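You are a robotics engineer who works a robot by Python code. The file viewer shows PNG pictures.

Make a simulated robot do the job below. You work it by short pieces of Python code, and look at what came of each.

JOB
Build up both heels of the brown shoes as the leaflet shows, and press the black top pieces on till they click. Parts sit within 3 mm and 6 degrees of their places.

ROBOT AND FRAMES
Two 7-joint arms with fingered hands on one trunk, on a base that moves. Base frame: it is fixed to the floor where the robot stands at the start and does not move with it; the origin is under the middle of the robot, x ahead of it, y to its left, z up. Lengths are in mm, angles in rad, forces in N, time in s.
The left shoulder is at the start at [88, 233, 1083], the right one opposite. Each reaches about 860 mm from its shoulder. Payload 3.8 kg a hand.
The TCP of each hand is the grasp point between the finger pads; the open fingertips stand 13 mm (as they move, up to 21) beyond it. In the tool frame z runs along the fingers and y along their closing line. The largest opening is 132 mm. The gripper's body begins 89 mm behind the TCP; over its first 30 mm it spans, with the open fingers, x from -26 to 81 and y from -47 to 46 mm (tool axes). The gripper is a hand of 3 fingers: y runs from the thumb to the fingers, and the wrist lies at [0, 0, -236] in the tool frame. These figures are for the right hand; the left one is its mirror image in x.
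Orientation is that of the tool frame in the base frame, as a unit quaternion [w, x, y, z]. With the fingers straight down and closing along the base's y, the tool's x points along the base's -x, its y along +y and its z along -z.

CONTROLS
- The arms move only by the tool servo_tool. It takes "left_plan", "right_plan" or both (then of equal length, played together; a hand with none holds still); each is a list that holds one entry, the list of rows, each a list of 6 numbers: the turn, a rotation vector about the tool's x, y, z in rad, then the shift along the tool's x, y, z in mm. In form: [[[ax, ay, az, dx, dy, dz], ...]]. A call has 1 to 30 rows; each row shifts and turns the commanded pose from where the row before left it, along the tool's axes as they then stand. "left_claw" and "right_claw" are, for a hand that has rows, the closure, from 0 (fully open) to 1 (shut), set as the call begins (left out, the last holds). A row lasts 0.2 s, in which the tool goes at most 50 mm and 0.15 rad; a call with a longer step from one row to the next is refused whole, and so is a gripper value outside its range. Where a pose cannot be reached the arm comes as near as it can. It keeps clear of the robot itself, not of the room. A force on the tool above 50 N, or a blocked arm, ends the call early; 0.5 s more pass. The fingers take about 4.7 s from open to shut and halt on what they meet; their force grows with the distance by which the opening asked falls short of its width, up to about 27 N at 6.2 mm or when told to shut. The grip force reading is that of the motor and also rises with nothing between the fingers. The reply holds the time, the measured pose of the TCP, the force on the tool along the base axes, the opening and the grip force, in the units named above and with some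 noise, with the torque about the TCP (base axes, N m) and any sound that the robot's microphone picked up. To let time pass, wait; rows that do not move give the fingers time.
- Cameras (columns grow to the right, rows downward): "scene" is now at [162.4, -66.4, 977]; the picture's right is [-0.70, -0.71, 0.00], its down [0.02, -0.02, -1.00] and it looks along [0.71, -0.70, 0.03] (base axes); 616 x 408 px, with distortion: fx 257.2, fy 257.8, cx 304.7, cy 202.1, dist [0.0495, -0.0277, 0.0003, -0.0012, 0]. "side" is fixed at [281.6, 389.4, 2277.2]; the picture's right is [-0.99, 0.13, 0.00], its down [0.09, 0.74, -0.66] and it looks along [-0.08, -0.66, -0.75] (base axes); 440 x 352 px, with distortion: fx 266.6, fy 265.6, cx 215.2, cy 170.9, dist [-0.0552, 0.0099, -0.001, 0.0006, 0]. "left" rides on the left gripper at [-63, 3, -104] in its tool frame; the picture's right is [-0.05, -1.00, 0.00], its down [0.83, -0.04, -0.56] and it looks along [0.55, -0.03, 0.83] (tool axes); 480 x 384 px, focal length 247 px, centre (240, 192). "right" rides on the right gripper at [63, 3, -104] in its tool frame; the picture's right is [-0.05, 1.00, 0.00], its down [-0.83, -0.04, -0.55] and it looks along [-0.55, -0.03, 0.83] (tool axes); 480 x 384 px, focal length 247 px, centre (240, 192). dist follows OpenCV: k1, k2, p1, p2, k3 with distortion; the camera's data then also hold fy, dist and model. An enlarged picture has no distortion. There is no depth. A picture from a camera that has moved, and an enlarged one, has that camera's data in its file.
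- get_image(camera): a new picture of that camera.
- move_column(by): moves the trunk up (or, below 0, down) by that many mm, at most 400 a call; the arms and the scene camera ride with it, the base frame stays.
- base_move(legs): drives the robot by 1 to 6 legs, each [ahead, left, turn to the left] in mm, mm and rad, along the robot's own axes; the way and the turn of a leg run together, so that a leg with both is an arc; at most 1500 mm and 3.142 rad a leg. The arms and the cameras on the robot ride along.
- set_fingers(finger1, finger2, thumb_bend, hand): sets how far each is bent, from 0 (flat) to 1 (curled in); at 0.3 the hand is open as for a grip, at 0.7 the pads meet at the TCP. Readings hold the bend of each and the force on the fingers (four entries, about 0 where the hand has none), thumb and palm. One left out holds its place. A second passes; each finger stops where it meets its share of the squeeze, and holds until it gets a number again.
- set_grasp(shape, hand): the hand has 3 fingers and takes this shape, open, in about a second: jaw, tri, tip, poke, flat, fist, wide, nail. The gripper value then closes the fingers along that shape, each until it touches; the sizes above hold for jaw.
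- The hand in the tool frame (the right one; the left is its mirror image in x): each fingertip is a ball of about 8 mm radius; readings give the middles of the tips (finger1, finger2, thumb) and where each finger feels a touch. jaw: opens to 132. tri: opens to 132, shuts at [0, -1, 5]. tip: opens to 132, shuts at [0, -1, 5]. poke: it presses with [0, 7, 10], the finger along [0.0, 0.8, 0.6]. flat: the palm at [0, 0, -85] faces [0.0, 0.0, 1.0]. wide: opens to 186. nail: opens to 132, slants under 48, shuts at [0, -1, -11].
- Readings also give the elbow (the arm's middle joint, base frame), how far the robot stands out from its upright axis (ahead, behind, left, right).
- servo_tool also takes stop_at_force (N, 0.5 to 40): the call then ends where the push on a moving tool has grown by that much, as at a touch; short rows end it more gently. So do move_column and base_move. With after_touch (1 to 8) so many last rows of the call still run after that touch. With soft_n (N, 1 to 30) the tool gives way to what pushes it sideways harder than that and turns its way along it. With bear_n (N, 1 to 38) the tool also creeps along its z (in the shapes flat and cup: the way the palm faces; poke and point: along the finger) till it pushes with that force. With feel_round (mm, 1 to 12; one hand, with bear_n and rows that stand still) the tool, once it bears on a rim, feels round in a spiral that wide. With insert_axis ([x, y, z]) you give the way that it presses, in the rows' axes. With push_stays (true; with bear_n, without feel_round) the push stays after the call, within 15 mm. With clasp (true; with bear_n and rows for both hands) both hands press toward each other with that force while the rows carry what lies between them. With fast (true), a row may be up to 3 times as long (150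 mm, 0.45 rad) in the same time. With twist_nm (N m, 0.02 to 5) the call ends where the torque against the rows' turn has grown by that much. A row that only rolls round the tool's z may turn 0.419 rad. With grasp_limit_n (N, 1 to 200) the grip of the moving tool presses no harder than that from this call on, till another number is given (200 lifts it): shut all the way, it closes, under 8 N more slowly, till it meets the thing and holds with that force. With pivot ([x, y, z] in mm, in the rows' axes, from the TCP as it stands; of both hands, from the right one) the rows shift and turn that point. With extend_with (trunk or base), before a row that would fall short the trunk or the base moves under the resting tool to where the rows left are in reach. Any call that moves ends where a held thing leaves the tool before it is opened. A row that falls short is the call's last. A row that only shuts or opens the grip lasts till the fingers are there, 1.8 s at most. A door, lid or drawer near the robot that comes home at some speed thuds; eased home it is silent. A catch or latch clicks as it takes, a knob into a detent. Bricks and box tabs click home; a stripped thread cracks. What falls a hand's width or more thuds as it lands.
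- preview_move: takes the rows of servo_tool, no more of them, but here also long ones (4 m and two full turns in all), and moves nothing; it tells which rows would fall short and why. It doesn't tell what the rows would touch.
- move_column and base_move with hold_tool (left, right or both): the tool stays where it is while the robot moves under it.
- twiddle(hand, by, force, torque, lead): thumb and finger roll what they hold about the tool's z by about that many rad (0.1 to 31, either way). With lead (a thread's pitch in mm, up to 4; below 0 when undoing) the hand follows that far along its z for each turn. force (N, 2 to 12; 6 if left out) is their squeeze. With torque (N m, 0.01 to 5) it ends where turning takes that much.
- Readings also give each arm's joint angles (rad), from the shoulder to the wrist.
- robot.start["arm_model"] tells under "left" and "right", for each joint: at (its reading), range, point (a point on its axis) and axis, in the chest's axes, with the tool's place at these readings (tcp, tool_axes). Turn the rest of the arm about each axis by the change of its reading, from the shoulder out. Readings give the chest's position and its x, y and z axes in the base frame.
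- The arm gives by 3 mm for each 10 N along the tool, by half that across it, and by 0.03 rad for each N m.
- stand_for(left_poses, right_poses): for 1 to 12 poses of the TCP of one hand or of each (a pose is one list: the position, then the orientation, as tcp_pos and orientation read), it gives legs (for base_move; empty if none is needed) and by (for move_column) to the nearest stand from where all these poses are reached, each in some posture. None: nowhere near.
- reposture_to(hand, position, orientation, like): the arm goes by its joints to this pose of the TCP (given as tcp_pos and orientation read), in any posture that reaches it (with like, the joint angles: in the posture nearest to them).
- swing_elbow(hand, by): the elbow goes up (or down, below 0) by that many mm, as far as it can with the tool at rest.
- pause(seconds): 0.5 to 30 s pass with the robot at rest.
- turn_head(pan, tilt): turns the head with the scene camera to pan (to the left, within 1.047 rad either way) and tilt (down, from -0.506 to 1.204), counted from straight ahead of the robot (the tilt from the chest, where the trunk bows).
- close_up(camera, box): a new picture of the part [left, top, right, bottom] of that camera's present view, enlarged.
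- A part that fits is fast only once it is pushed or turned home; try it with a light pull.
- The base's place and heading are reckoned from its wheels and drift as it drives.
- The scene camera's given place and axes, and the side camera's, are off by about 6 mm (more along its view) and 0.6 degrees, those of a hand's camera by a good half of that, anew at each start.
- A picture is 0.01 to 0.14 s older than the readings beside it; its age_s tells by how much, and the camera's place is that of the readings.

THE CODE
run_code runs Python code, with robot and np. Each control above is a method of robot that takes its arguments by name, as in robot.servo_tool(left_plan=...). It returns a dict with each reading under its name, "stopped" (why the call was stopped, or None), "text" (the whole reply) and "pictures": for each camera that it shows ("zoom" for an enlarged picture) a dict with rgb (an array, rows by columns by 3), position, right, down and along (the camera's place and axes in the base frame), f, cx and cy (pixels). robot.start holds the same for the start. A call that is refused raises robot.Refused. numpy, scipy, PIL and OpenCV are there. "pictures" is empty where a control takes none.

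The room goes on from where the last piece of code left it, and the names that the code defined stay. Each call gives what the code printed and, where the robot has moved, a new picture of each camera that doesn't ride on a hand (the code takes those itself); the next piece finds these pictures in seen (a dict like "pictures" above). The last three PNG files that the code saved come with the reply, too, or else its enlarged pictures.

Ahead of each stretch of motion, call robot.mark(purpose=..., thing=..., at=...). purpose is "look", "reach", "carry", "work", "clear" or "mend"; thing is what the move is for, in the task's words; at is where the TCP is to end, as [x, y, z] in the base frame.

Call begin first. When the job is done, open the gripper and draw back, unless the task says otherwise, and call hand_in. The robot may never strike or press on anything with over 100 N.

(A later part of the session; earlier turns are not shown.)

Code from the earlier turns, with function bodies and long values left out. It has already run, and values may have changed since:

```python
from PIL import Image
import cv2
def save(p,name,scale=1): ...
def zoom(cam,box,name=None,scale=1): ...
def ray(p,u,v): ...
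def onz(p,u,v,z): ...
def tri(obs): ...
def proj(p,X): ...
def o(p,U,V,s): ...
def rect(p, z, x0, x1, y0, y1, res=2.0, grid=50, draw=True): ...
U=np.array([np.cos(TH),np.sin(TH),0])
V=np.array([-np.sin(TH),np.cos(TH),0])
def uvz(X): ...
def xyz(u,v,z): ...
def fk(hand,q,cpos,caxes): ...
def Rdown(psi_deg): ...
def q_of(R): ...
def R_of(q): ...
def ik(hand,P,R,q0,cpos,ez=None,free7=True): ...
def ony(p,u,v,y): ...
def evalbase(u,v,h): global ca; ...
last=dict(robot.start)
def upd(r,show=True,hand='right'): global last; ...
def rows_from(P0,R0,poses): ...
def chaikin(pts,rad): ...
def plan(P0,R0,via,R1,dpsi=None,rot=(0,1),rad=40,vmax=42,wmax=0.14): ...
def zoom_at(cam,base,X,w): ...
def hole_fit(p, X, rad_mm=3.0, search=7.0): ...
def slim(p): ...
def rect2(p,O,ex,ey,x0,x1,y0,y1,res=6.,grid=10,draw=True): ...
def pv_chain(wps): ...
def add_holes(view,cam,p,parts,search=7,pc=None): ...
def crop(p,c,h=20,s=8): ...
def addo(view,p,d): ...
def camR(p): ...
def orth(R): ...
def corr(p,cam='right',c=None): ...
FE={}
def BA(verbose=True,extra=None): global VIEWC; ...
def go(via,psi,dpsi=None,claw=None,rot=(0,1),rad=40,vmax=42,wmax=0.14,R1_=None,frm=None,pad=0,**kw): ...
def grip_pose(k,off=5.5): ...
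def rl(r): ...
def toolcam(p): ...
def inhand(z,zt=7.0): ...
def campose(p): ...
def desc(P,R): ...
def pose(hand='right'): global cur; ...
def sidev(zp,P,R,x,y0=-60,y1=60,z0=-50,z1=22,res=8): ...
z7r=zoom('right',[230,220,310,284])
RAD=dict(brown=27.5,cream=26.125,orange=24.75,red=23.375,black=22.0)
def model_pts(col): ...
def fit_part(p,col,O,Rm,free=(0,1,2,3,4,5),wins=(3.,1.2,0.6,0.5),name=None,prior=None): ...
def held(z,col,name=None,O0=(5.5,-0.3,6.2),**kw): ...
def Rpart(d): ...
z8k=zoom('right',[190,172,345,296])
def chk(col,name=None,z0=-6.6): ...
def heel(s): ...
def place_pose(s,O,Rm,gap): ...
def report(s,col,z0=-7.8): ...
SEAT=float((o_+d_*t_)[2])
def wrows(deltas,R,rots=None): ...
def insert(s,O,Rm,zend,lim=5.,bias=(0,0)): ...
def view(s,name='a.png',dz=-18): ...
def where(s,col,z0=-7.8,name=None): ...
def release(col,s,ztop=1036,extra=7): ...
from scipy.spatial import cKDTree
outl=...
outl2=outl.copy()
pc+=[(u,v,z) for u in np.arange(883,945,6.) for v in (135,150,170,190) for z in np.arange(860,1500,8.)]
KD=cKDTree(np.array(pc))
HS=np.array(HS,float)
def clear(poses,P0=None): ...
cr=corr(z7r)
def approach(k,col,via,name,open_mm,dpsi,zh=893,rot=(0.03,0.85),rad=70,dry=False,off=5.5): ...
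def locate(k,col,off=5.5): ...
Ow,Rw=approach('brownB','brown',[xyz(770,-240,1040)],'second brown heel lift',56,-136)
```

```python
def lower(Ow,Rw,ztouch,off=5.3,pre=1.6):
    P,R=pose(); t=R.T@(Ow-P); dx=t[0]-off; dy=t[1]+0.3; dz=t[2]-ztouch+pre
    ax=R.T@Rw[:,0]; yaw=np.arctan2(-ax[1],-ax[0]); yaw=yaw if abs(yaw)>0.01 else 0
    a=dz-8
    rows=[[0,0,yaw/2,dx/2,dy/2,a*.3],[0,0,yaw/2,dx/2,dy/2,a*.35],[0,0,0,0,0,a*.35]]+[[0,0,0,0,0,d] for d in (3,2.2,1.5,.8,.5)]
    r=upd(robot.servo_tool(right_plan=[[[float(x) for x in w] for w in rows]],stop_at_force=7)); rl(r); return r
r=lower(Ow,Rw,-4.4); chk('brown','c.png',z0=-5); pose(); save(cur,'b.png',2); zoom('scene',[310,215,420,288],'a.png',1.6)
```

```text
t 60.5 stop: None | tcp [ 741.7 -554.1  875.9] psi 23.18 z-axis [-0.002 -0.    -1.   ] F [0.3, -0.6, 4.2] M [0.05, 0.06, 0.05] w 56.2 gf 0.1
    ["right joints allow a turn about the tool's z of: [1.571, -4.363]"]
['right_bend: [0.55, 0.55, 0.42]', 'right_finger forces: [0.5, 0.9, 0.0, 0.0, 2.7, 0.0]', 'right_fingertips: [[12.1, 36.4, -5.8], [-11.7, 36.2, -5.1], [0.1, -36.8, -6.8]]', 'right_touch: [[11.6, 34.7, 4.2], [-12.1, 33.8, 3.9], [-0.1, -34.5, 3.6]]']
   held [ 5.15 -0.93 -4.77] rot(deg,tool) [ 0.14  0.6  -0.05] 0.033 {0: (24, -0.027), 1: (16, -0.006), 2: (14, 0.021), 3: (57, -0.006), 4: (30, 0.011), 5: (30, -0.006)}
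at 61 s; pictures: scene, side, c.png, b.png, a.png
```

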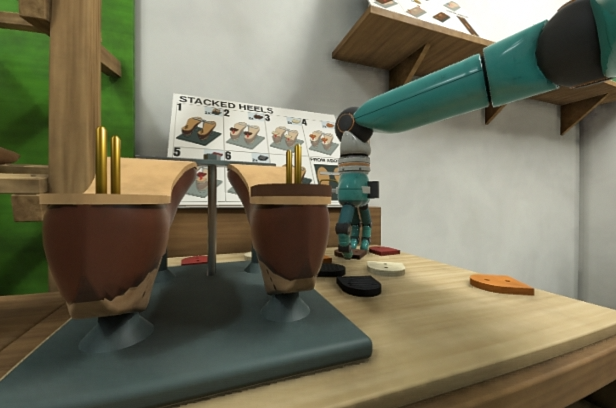

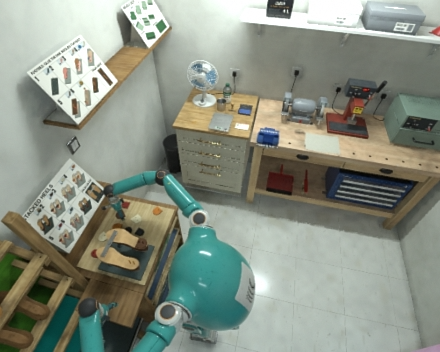

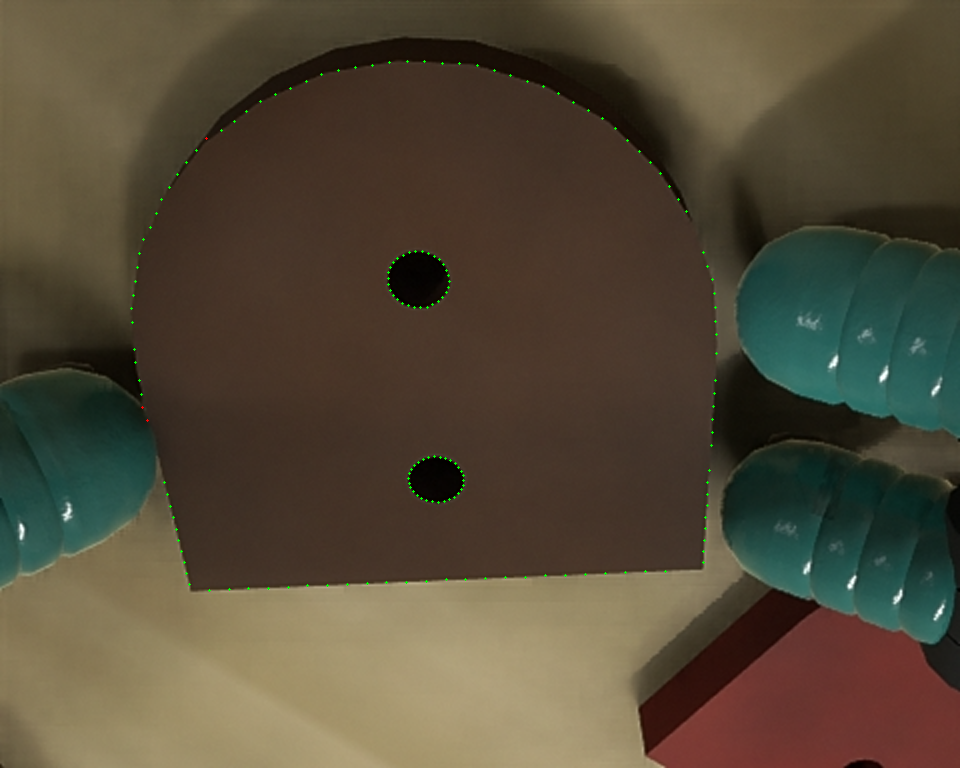

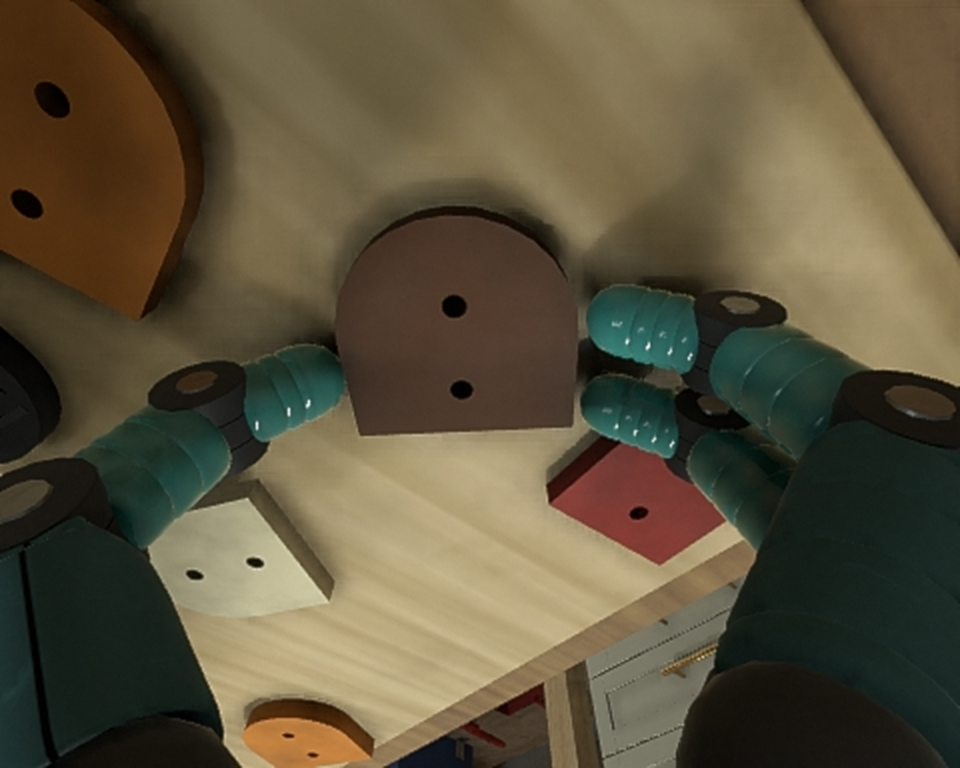

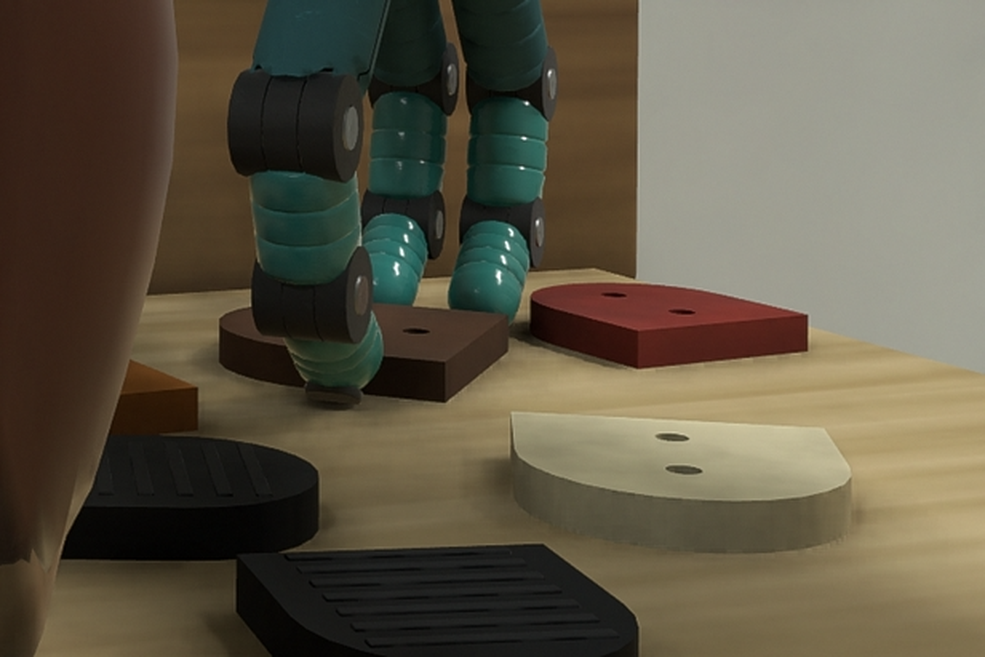

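```python
r=upd(robot.servo_tool(right_plan=[[[0,0,0,0,0,0.4],[0,0,0,0,0,0.4]]+[[0.]*6]*3],right_claw=1.0,grasp_limit_n=6)); rl(r)
O,Rm=chk('brown','c.png',z0=-6.6)
```

```text
t 62.1 stop: None | tcp [ 741.6 -555.3  873.7] psi 23.18 z-axis [-0.002 -0.    -1.   ] F [-0.2, -0.5, 0.3] M [0.03, 0.01, 0.02] w 52.0 gf 5.8
    ["right joints allow a turn about the tool's z of: [1.571, -4.363]"]
['right_bend: [0.58, 0.58, 0.42]', 'right_finger forces: [2.5, 2.6, 0.0, 0.0, 5.0, 0.0]', 'right_fingertips: [[12.6, 32.8, -8.0], [-11.9, 32.8, -8.2], [0.3, -35.1, -7.9]]', 'right_touch: [[11.3, 26.2, -7.4], [-12.1, 26.8, -6.7], [0.0, -27.1, -6.5]]']
   held [ 5.21 -0.38 -7.15] rot(deg,tool) [-1.22  0.56  0.24] 0.03 {0: (24, -0.024), 1: (8, 0.002), 2: (10, 0.007), 3: (53, -0.002), 4: (30, 0.014), 5: (30, 0.001)}
at 62 s; pictures: scene, side, c.png
```

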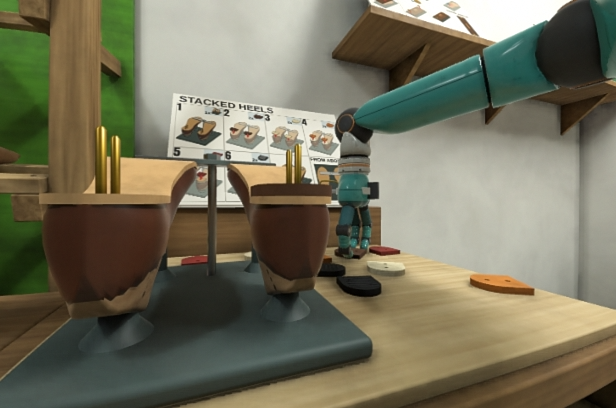

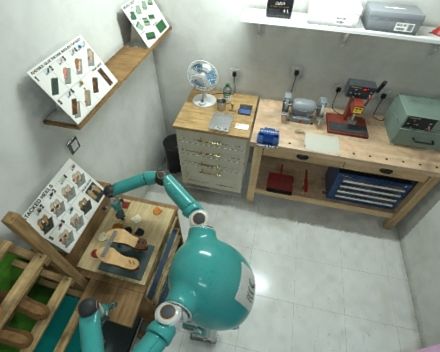

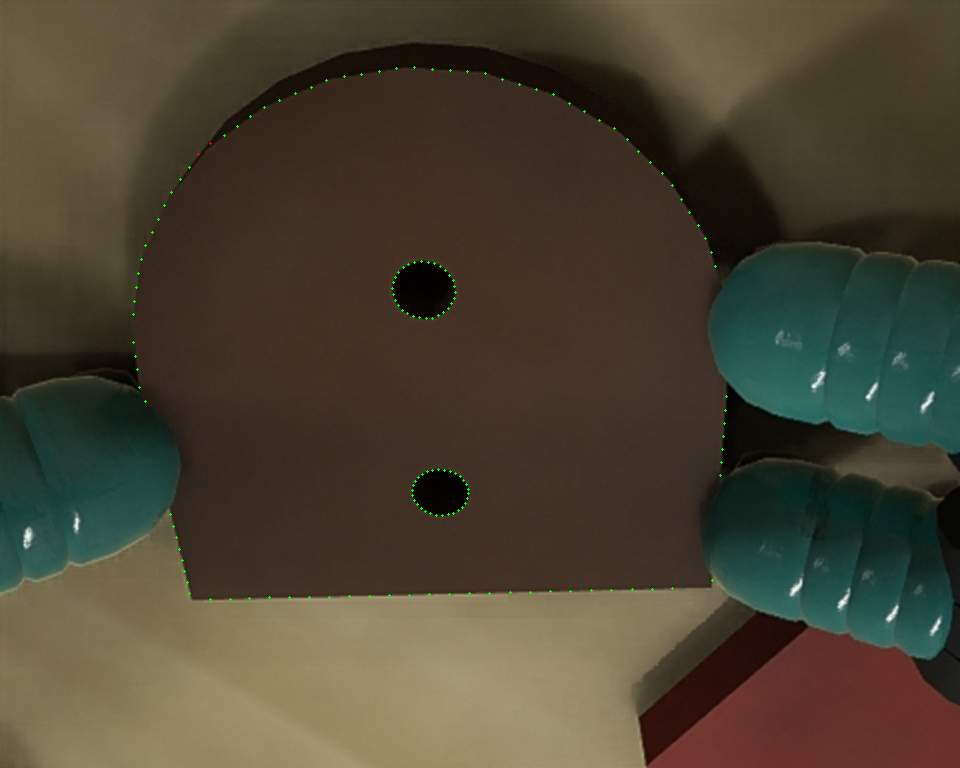

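```python
def carry(s,col,O,Rm,via,dpsi,name,layer,rot=(0.06,0.92),rad=60,up=30,dry=False,z0=None,zc=1040):
    T,psi=place_pose(s,O,Rm,6.5); P0,R0=pose()
    pre=[(P0+[0,0,3],R0)]
    vv=[[P0[0],P0[1],P0[2]+up]]+via+[[T[0],T[1],zc],T]
    ps_=pre+plan(*pre[-1],vv,Rdown(psi),dpsi,rot,rad,30,0.13); print(len(ps_),'clearance',clear(ps_[:-2]))
    rows=rows_from(P0,R0,ps_)
    pv=robot.preview_move(right_plan=[rows[:30]])['text'].split('\n')[0]; print(pv)
    if dry or not pv.startswith('every'): return ps_
    robot.mark(purpose='carry',thing=name,at=[float(T[0]),float(T[1]),SEAT+8*layer])
    for i in range(0,len(rows),30):
        r=upd(robot.servo_tool(right_plan=[rows[i:i+30]])); rl(r)
        if r['stopped']: return
    return report(s,col,O[2] if z0 is None else z0)
O,Rm,zz=carry('L','brown',O,Rm,[xyz(770,-220,1040)],136,'second brown heel lift',0)
```

```text
23 clearance (np.float64(18.4), 'shoes', 'row', 20, 'sphere', array([12., 36., -3.]), 'tcp', array([ 667.,   15., 1039.]))
every row is in reach
t 67.2 stop: None | tcp [ 627.4 -183.7 1020.1] psi 159.02 z-axis [ 0.002 -0.002 -1.   ] F [0.6, -0.1, 0.0] M [-0.02, -0.03, 0.01] w 52.0 gf 5.7
    ["right joints allow a turn about the tool's z of: [3.142, -3.142]"]
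['right_bend: [0.58, 0.58, 0.42]', 'right_finger forces: [2.3, 2.6, 0.1, 0.0, 4.5, 0.1]', 'right_fingertips: [[12.6, 32.8, -8.0], [-11.9, 32.8, -8.2], [0.3, -35.1, -7.9]]', 'right_touch: [[11.5, 26.7, -7.3], [-12.7, 27.2, -7.7], [0.3, -27.6, -6.3]]']
   held [ 5.16 -0.41 -6.91] rot(deg,tool) [-1.49 -0.14  0.27] 0.043 {0: (23, -0.015), 1: (5, 0.02), 2: (8, 0.001), 3: (54, -0.002), 4: (30, -0.015), 5: (30, -0.027)}
   tool [ 629.36 -183.99 1020.07] psi 159.04 z [ 2.1 -5.8]
   underside-peg tops (u,v,z) [ 1.03 -0.09  5.01] yaw err -0.16
at 67 s; pictures: scene, side, c.png, a.png
```

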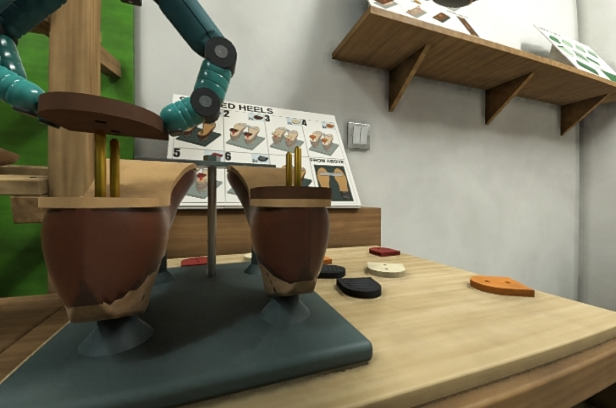

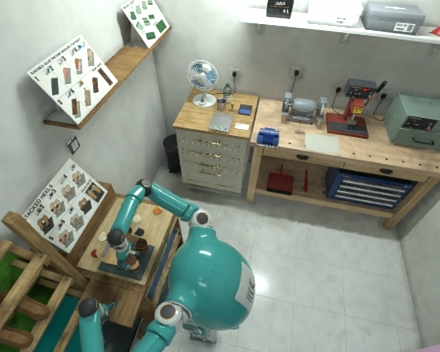

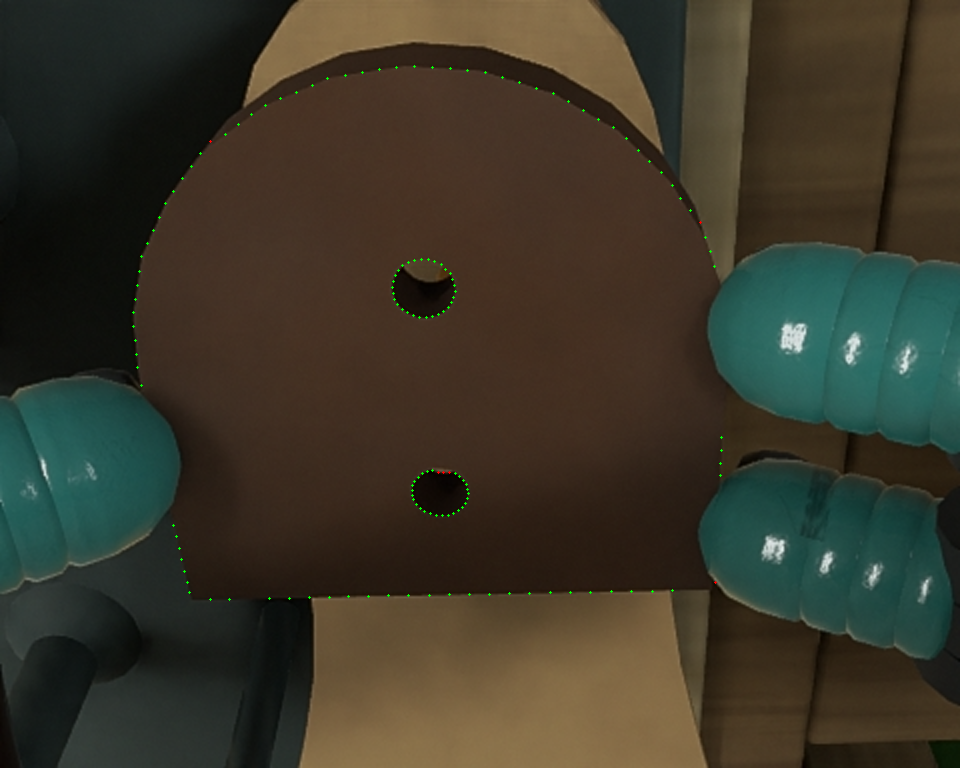

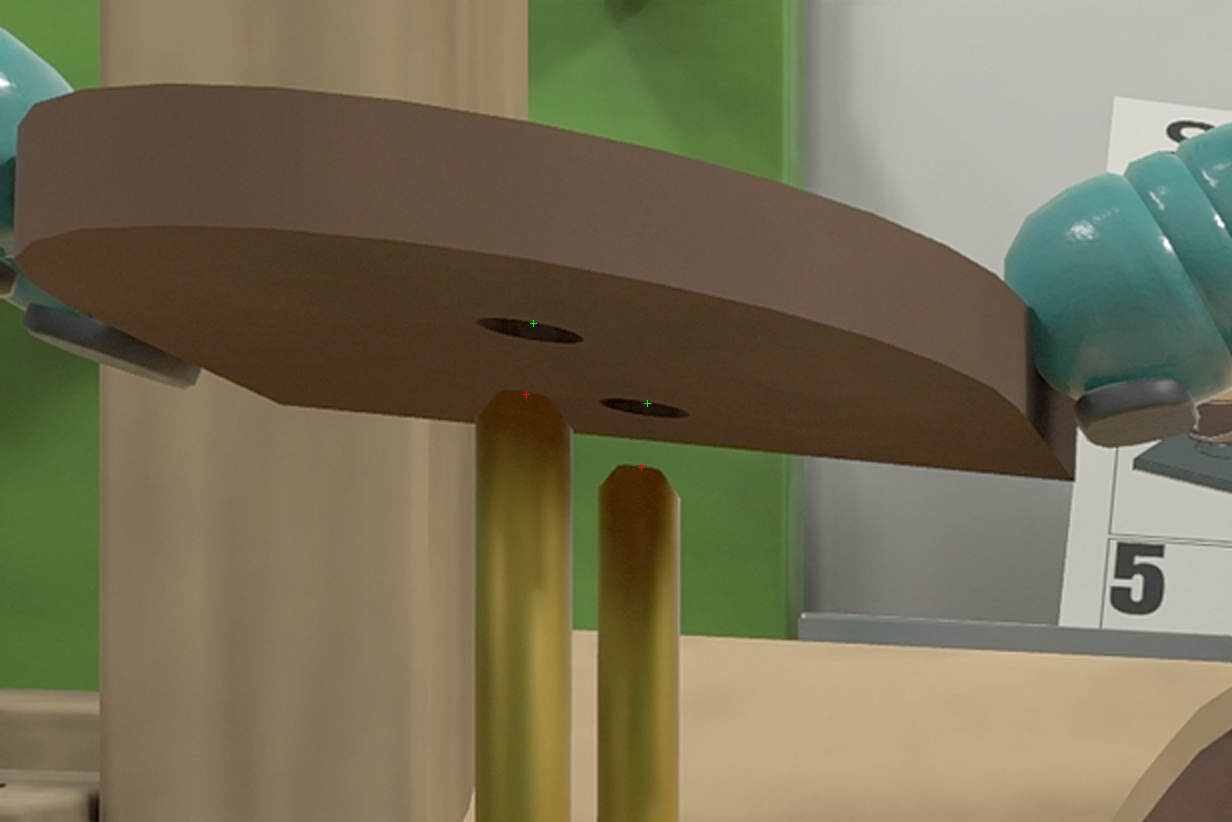

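```python
r=insert('L',O,Rm,SEAT+2.6); where('L','brown',-7); view('L')
```

```text
t 70.3 stop: None | tcp [ 628.7 -183.6  982. ] psi 159.02 z-axis [ 0.002 -0.002 -1.   ] F [0.2, -0.6, 0.1] M [0.01, -0.02, 0.03] w 52.0 gf 6.7
    ["right joints allow a turn about the tool's z of: [3.142, -3.142]"]
['right_bend: [0.58, 0.57, 0.42]', 'right_finger forces: [2.3, 2.6, 0.1, 0.1, 4.4, 0.1]', 'right_fingertips: [[12.6, 32.8, -8.0], [-11.9, 32.8, -8.2], [0.6, -33.8, -7.6]]', 'right_touch: [[11.9, 27.2, -7.1], [-11.5, 26.5, -6.7], [0.0, -28.1, -5.8]]']
   held [ 5.14 -0.12 -6.97] rot(deg,tool) [-1.18 -0.29  0.3 ] 0.043 {0: (21, -0.01), 1: (8, 0.028), 2: (8, 0.016), 3: (54, -0.01), 4: (22, 0.017), 5: (22, -0.026)}
   underside: off (u,v) [-0.75  0.06] over seat 2.66 | tool [ 627.62 -183.45  980.97] psi 159.01 z [ 1.8 -2.3]
at 71 s; pictures: scene, side, a.png
```

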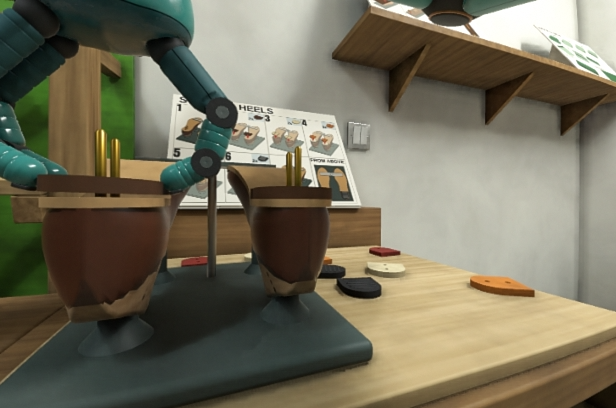

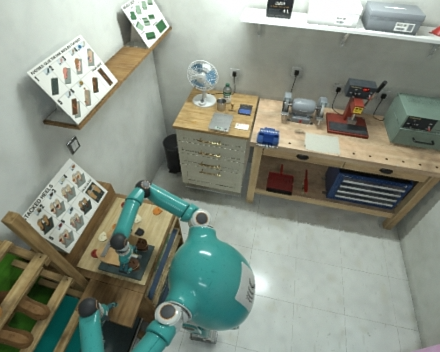

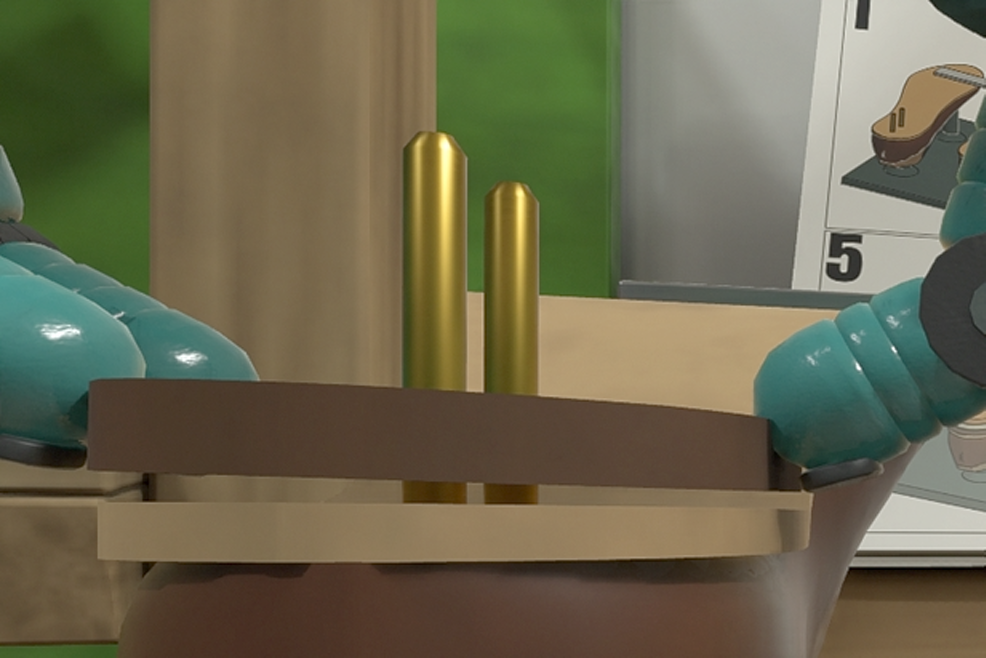

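```python
release('brown','L'); view('L')
Ow,Rw=approach('creamA','cream',[xyz(735,-235,1040)],'first cream heel lift',53.5,-32,zh=892)
```

```text
t 73.1 stop: None | tcp [ 629.  -185.5 1036.2] psi 159.02 z-axis [ 0.  0. -1.] F [0.0, -0.2, 0.1] M [0.02, 0.0, 0.01] w 61.9 gf 0.1
    ["right joints allow a turn about the tool's z of: [3.142, -3.142]"]
['right_bend: [0.52, 0.52, 0.42]', 'right_finger forces: [0.1, 0.0, 0.1, 0.0, 0.0, 0.0]', 'right_fingertips: [[12.7, 38.7, -1.0], [-11.8, 38.8, -1.8], [-0.1, -40.5, -2.5]]']
14 clearance (np.float64(14.7), 'shoes', 'row', 2, 'sphere', array([12., 36., -3.]), 'tcp', array([ 664.,   10., 1035.]))
every row is in reach
t 76.2 stop: None | tcp [ 648.6 -511.9  893.7] psi 127.02 z-axis [ 0.001  0.002 -1.   ] F [1.0, -0.2, 0.8] M [0.0, 0.01, 0.01] w 53.1 gf 0.0
    ["right joints allow a turn about the tool's z of: [3.142, -2.793]"]
    rows 14 err [-0.531  1.434  0.177] [0.09 0.22 0.24] q [1.997, 1.428, -1.424, 1.831, 1.773, -1.492, -0.166]
['right_bend: [0.56, 0.56, 0.42]', 'right_finger forces: [0.0, 0.0, 0.0, 0.0, 0.1, 0.1]', 'right_fingertips: [[12.4, 35.6, -7.1], [-11.7, 34.6, -6.8], [-0.9, -35.7, -8.2]]']
   part moved [ 0.08  0.98 -0.3 ] yaw -0.06 0.036 {0: (24, -0.102), 1: (18, 0.016), 2: (17, 0.033), 3: (60, -0.004), 4: (30, -0.009), 5: (30, -0.015)} | in tool [ 4.73 -0.33 12.1 ]
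at 76 s; pictures: scene, side, a.png, b.png, c.png
```

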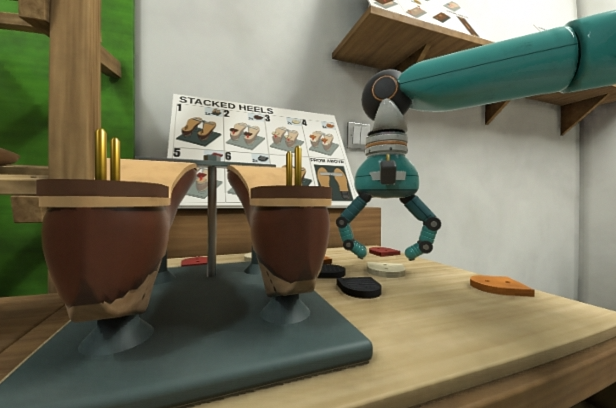

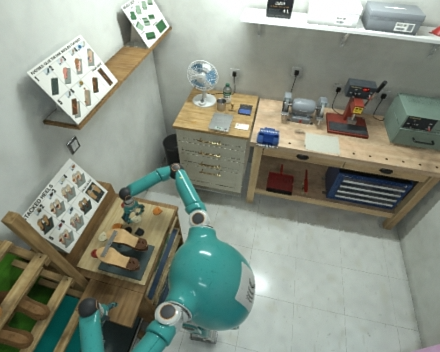

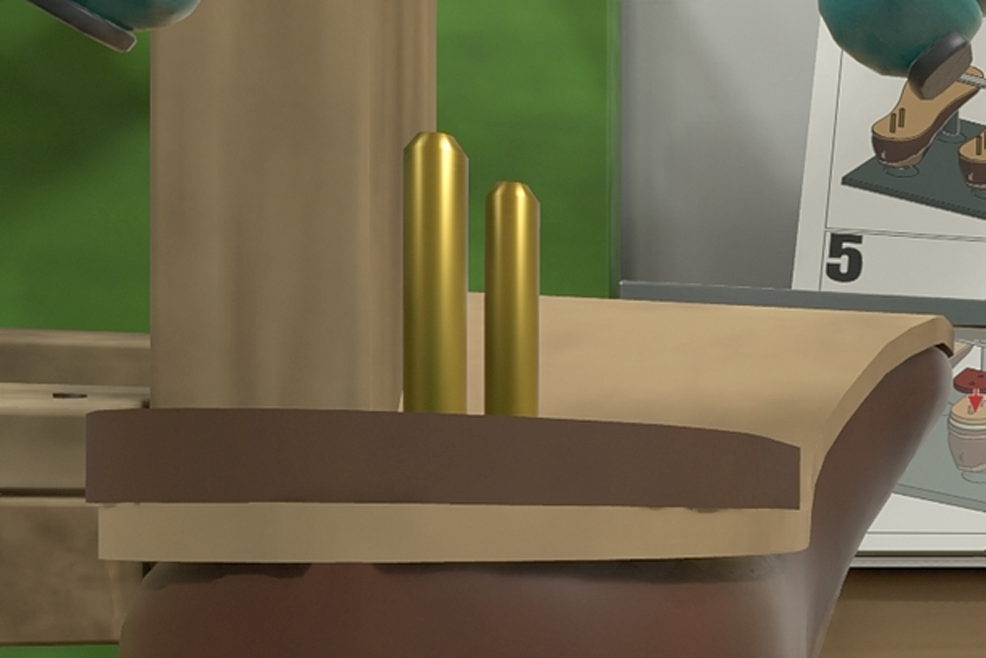

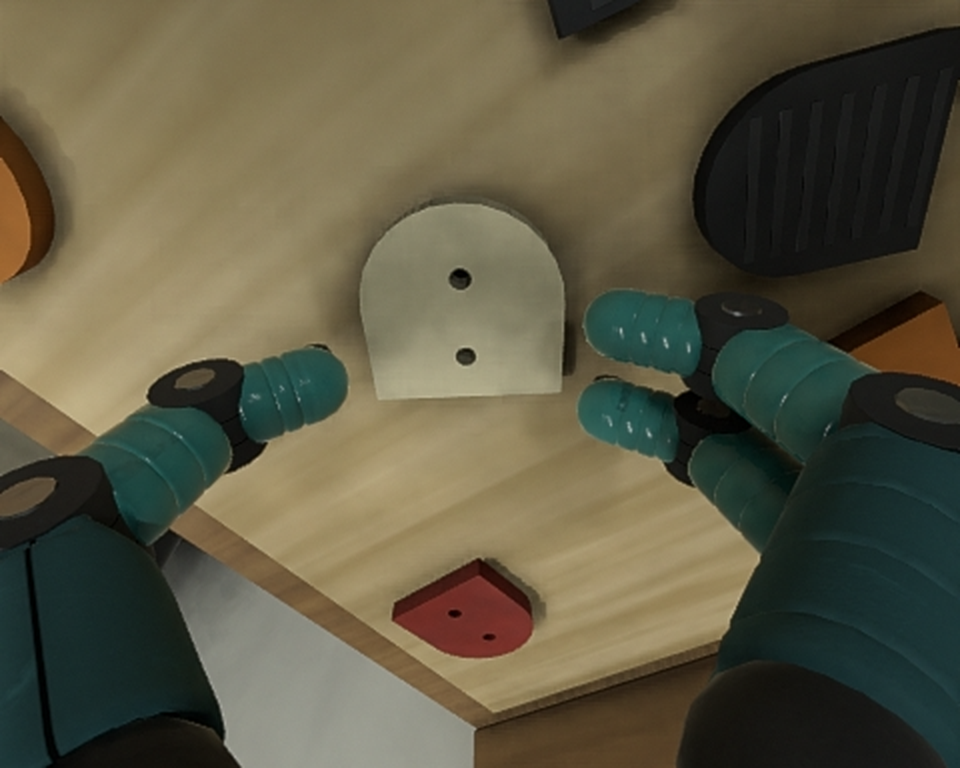

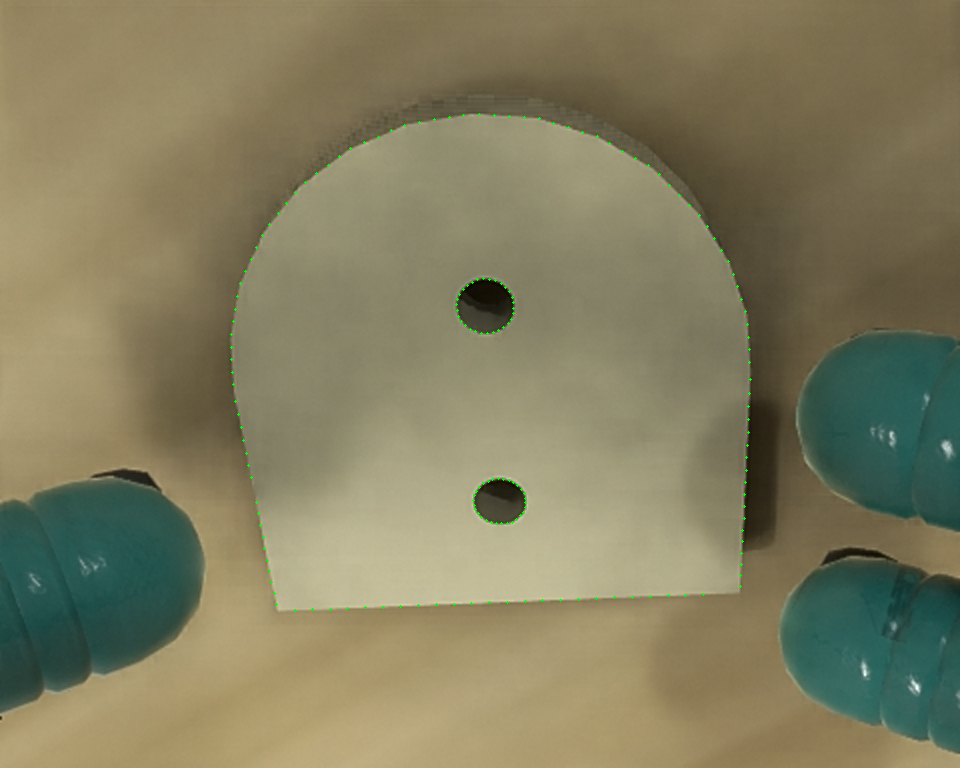

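```python
def pinch(Ow,Rw,col,ztouch,z1,lim=6,follow=0.4,off=5.3):
    r=lower(Ow,Rw,ztouch,off=off)
    ff=last['right_finger forces']; tot=ff[0]+ff[1]+ff[4]
    O,Rm=chk(col,'c.png',z0=ztouch-0.5)
    if r['stopped'] or tot<1.5 or O[2]>ztouch+0.9:
        print('NOT closing: check'); return None,None
    r=upd(robot.servo_tool(right_plan=[[[0,0,0,0,0,follow+max(0,(3.8-tot)*.35)],[0,0,0,0,0,follow]]+[[0.]*6]*2],right_claw=1.0,grasp_limit_n=lim)); rl(r)
    return chk(col,'c.png',z0=z1)
O,Rm=pinch(Ow,Rw,'cream',-6.0,-8.7); zoom('scene',[330,220,440,293],'a.png',2)
```

```text
t 78.1 stop: None | tcp [ 647.3 -511.3  873.8] psi 127.02 z-axis [ 0.001  0.002 -1.   ] F [-0.3, 0.5, 1.1] M [-0.02, 0.03, 0.0] w 53.1 gf 0.0
    ["right joints allow a turn about the tool's z of: [3.142, -2.793]"]
['right_bend: [0.56, 0.56, 0.42]', 'right_finger forces: [0.1, 0.0, 0.1, 0.0, 1.6, 0.1]', 'right_fingertips: [[12.4, 35.6, -7.1], [-11.7, 34.6, -6.8], [-0.1, -35.9, -7.8]]', 'right_touch: [-, -, [-1.9, -32.4, 2.3]]']
   held [ 5.05 -0.1  -6.75] rot(deg,tool) [0.14 0.24 0.27] 0.03 {0: (24, -0.037), 1: (18, 0.005), 2: (18, 0.013), 3: (60, -0.009), 4: (30, -0.018), 5: (30, -0.021)}
t 79.1 stop: None | tcp [ 647.8 -511.5  871.7] psi 126.92 z-axis [-0.002  0.001 -1.   ] F [1.3, -0.5, 0.7] M [-0.02, 0.0, -0.02] w 50.5 gf 6.0
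    ["right joints allow a turn about the tool's z of: [3.142, -2.793]"]
['right_bend: [0.58, 0.58, 0.42]', 'right_finger forces: [1.8, 2.2, 0.0, 0.0, 3.8, 0.1]', 'right_fingertips: [[12.0, 31.7, -9.1], [-12.3, 31.6, -9.3], [-0.1, -33.1, -9.8]]', 'right_touch: [[10.8, 25.8, -7.9], [-11.1, 26.2, -8.2], [0.3, -26.4, -8.8]]']
   held [ 5.01  0.24 -8.05] rot(deg,tool) [0.13 0.09 0.67] 0.032 {0: (24, -0.027), 1: (10, 0.016), 2: (11, 0.007), 3: (55, -0.005), 4: (30, -0.016), 5: (30, -0.007)}
at 79 s; pictures: scene, side, c.png, a.png
```

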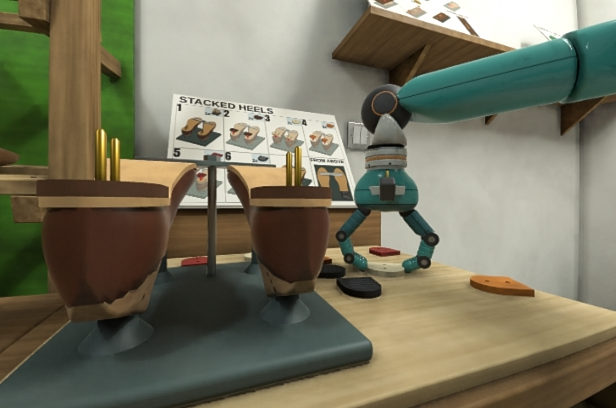

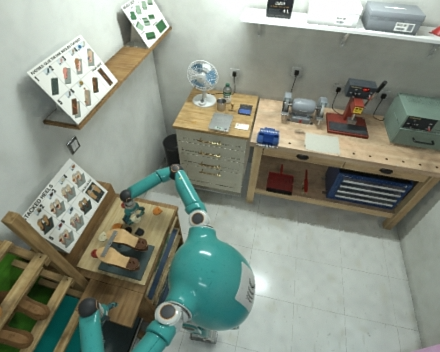

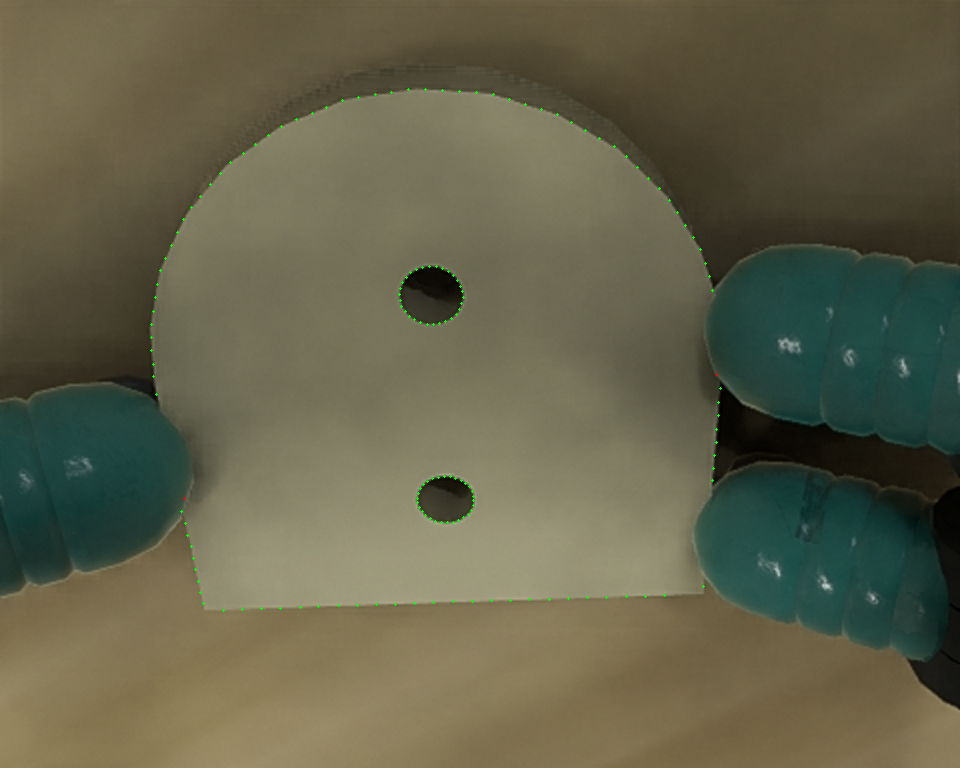

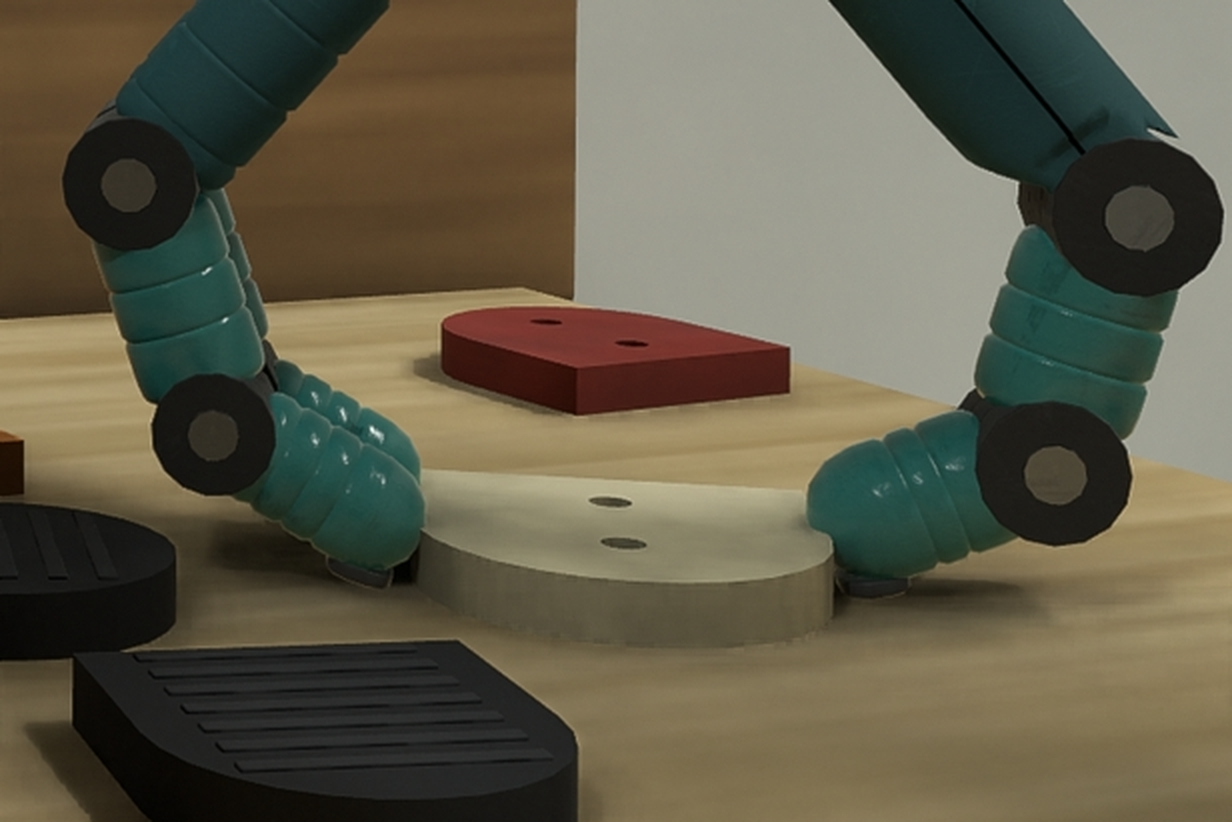

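```python
O,Rm,zz=carry('L','cream',O+[0,0,-0.5],Rm,[xyz(735,-220,1040)],32,'first cream heel lift',1)
```

```text
17 clearance (np.float64(18.9), 'shoes', 'row', 14, 'sphere', array([12., 36., -3.]), 'tcp', array([ 664.,   13., 1039.]))
every row is in reach
t 83.0 stop: None | tcp [ 631.5 -185.6 1020.2] psi 159.49 z-axis [ 0.  0. -1.] F [0.3, 0.1, -0.5] M [-0.02, 0.01, 0.03] w 49.6 gf 6.1
    ["right joints allow a turn about the tool's z of: [3.142, -3.142]"]
['right_bend: [0.59, 0.59, 0.42]', 'right_finger forces: [1.8, 2.4, 0.0, 0.0, 4.2, 0.1]', 'right_fingertips: [[12.0, 32.0, -10.6], [-12.0, 31.7, -9.7], [-0.1, -33.1, -9.8]]', 'right_touch: [[11.5, 24.5, -9.2], [-10.7, 26.2, -8.9], [0.2, -26.3, -9.1]]']
   held [ 5.06 -0.19 -9.22] rot(deg,tool) [-0.2   0.55  0.75] 0.035 {0: (17, -0.037), 1: (9, 0.019), 2: (9, 0.017), 3: (54, -0.017), 4: (30, -0.02), 5: (30, -0.008)}
   tool [ 631.35 -184.59 1020.47] psi 159.46 z [ 0.2 -2.2]
   underside-peg tops (u,v,z) [3.11 0.06 7.72] yaw err -0.22
at 83 s; pictures: scene, side, c.png, a.png
```

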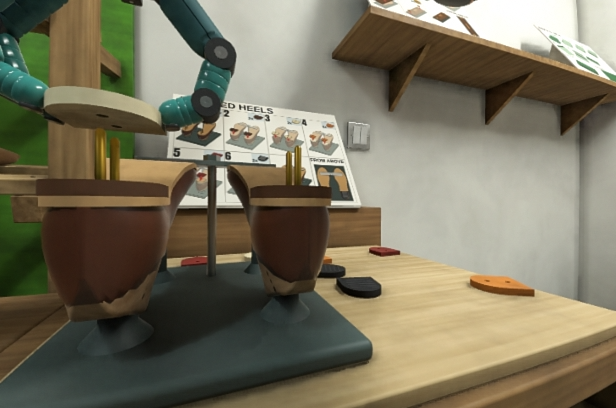

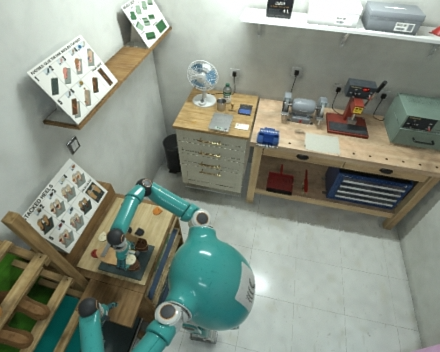

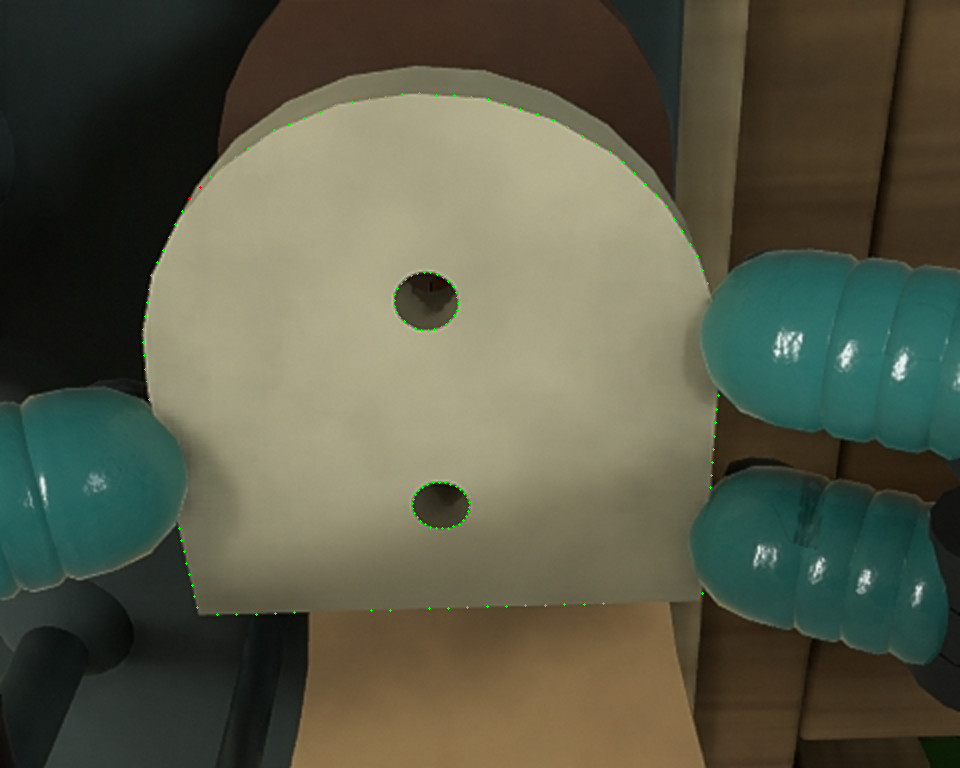

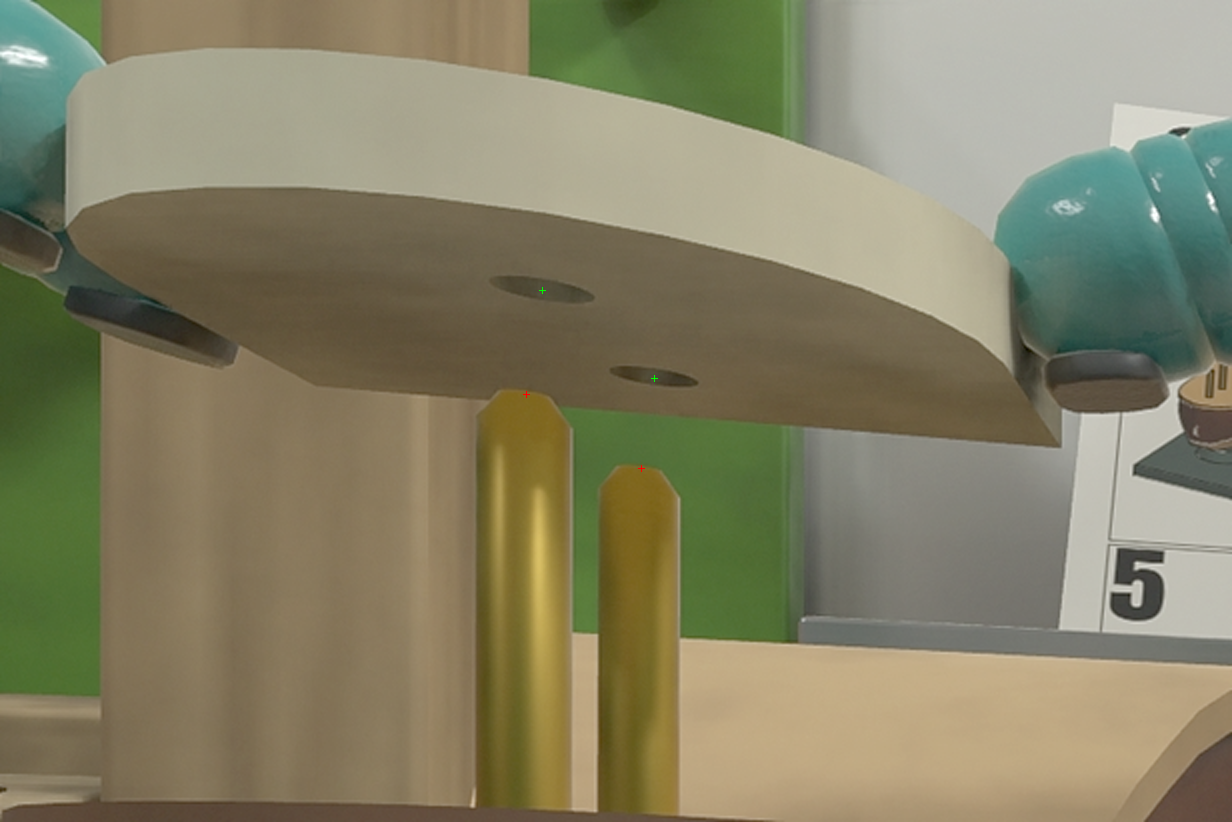

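```python
def align(s,col,O,Rm,gap=2.5):
    P,R=pose(); B=P+R@(O-8*Rm[:,2]); H,a=heel(s); e=H-B+[0,0,gap]; Rw=R@Rm
    dy=np.radians(a)-np.arctan2(Rw[1,0],Rw[0,0])
    r=upd(robot.servo_tool(right_plan=[wrows([e*.55,e*.45],R,[np.array([0,0,dy/2])]*2 if abs(dy)>0.007 else None)]))
    return report(s,col,O[2])
def offset(s,O,Rm):
    P,R=pose(); B=P+R@(O-8*Rm[:,2]); return np.linalg.norm((B-heel(s)[0])[:2])
O,Rm,zz=align('L','cream',O,Rm)
if offset('L',O,Rm)<1.1:
    r=insert('L',O,Rm,SEAT+8+2.6); where('L','cream',O[2]); view('L','b.png')
```

```text
t 83.8 stop: None | tcp [ 626.8 -182.5 1013.8] psi 159.49 z-axis [ 0.  0. -1.] F [1.0, -0.3, -1.3] M [-0.01, -0.04, 0.0] w 49.6 gf 6.0
    ["right joints allow a turn about the tool's z of: [3.142, -3.142]"]
   held [ 5.09 -0.18 -9.27] rot(deg,tool) [-0.16  0.64  0.73] 0.039 {0: (21, -0.03), 1: (8, 0.071), 2: (9, 0.021), 3: (54, -0.019), 4: (30, -0.021), 5: (30, -0.016)}
   tool [ 625.91 -182.75 1014.4 ] psi 159.63 z [ 1.1 -1.5]
   underside-peg tops (u,v,z) [-2.67 -0.13  1.7 ] yaw err -0.03
at 84 s; pictures: scene, side, c.png, a.png
```

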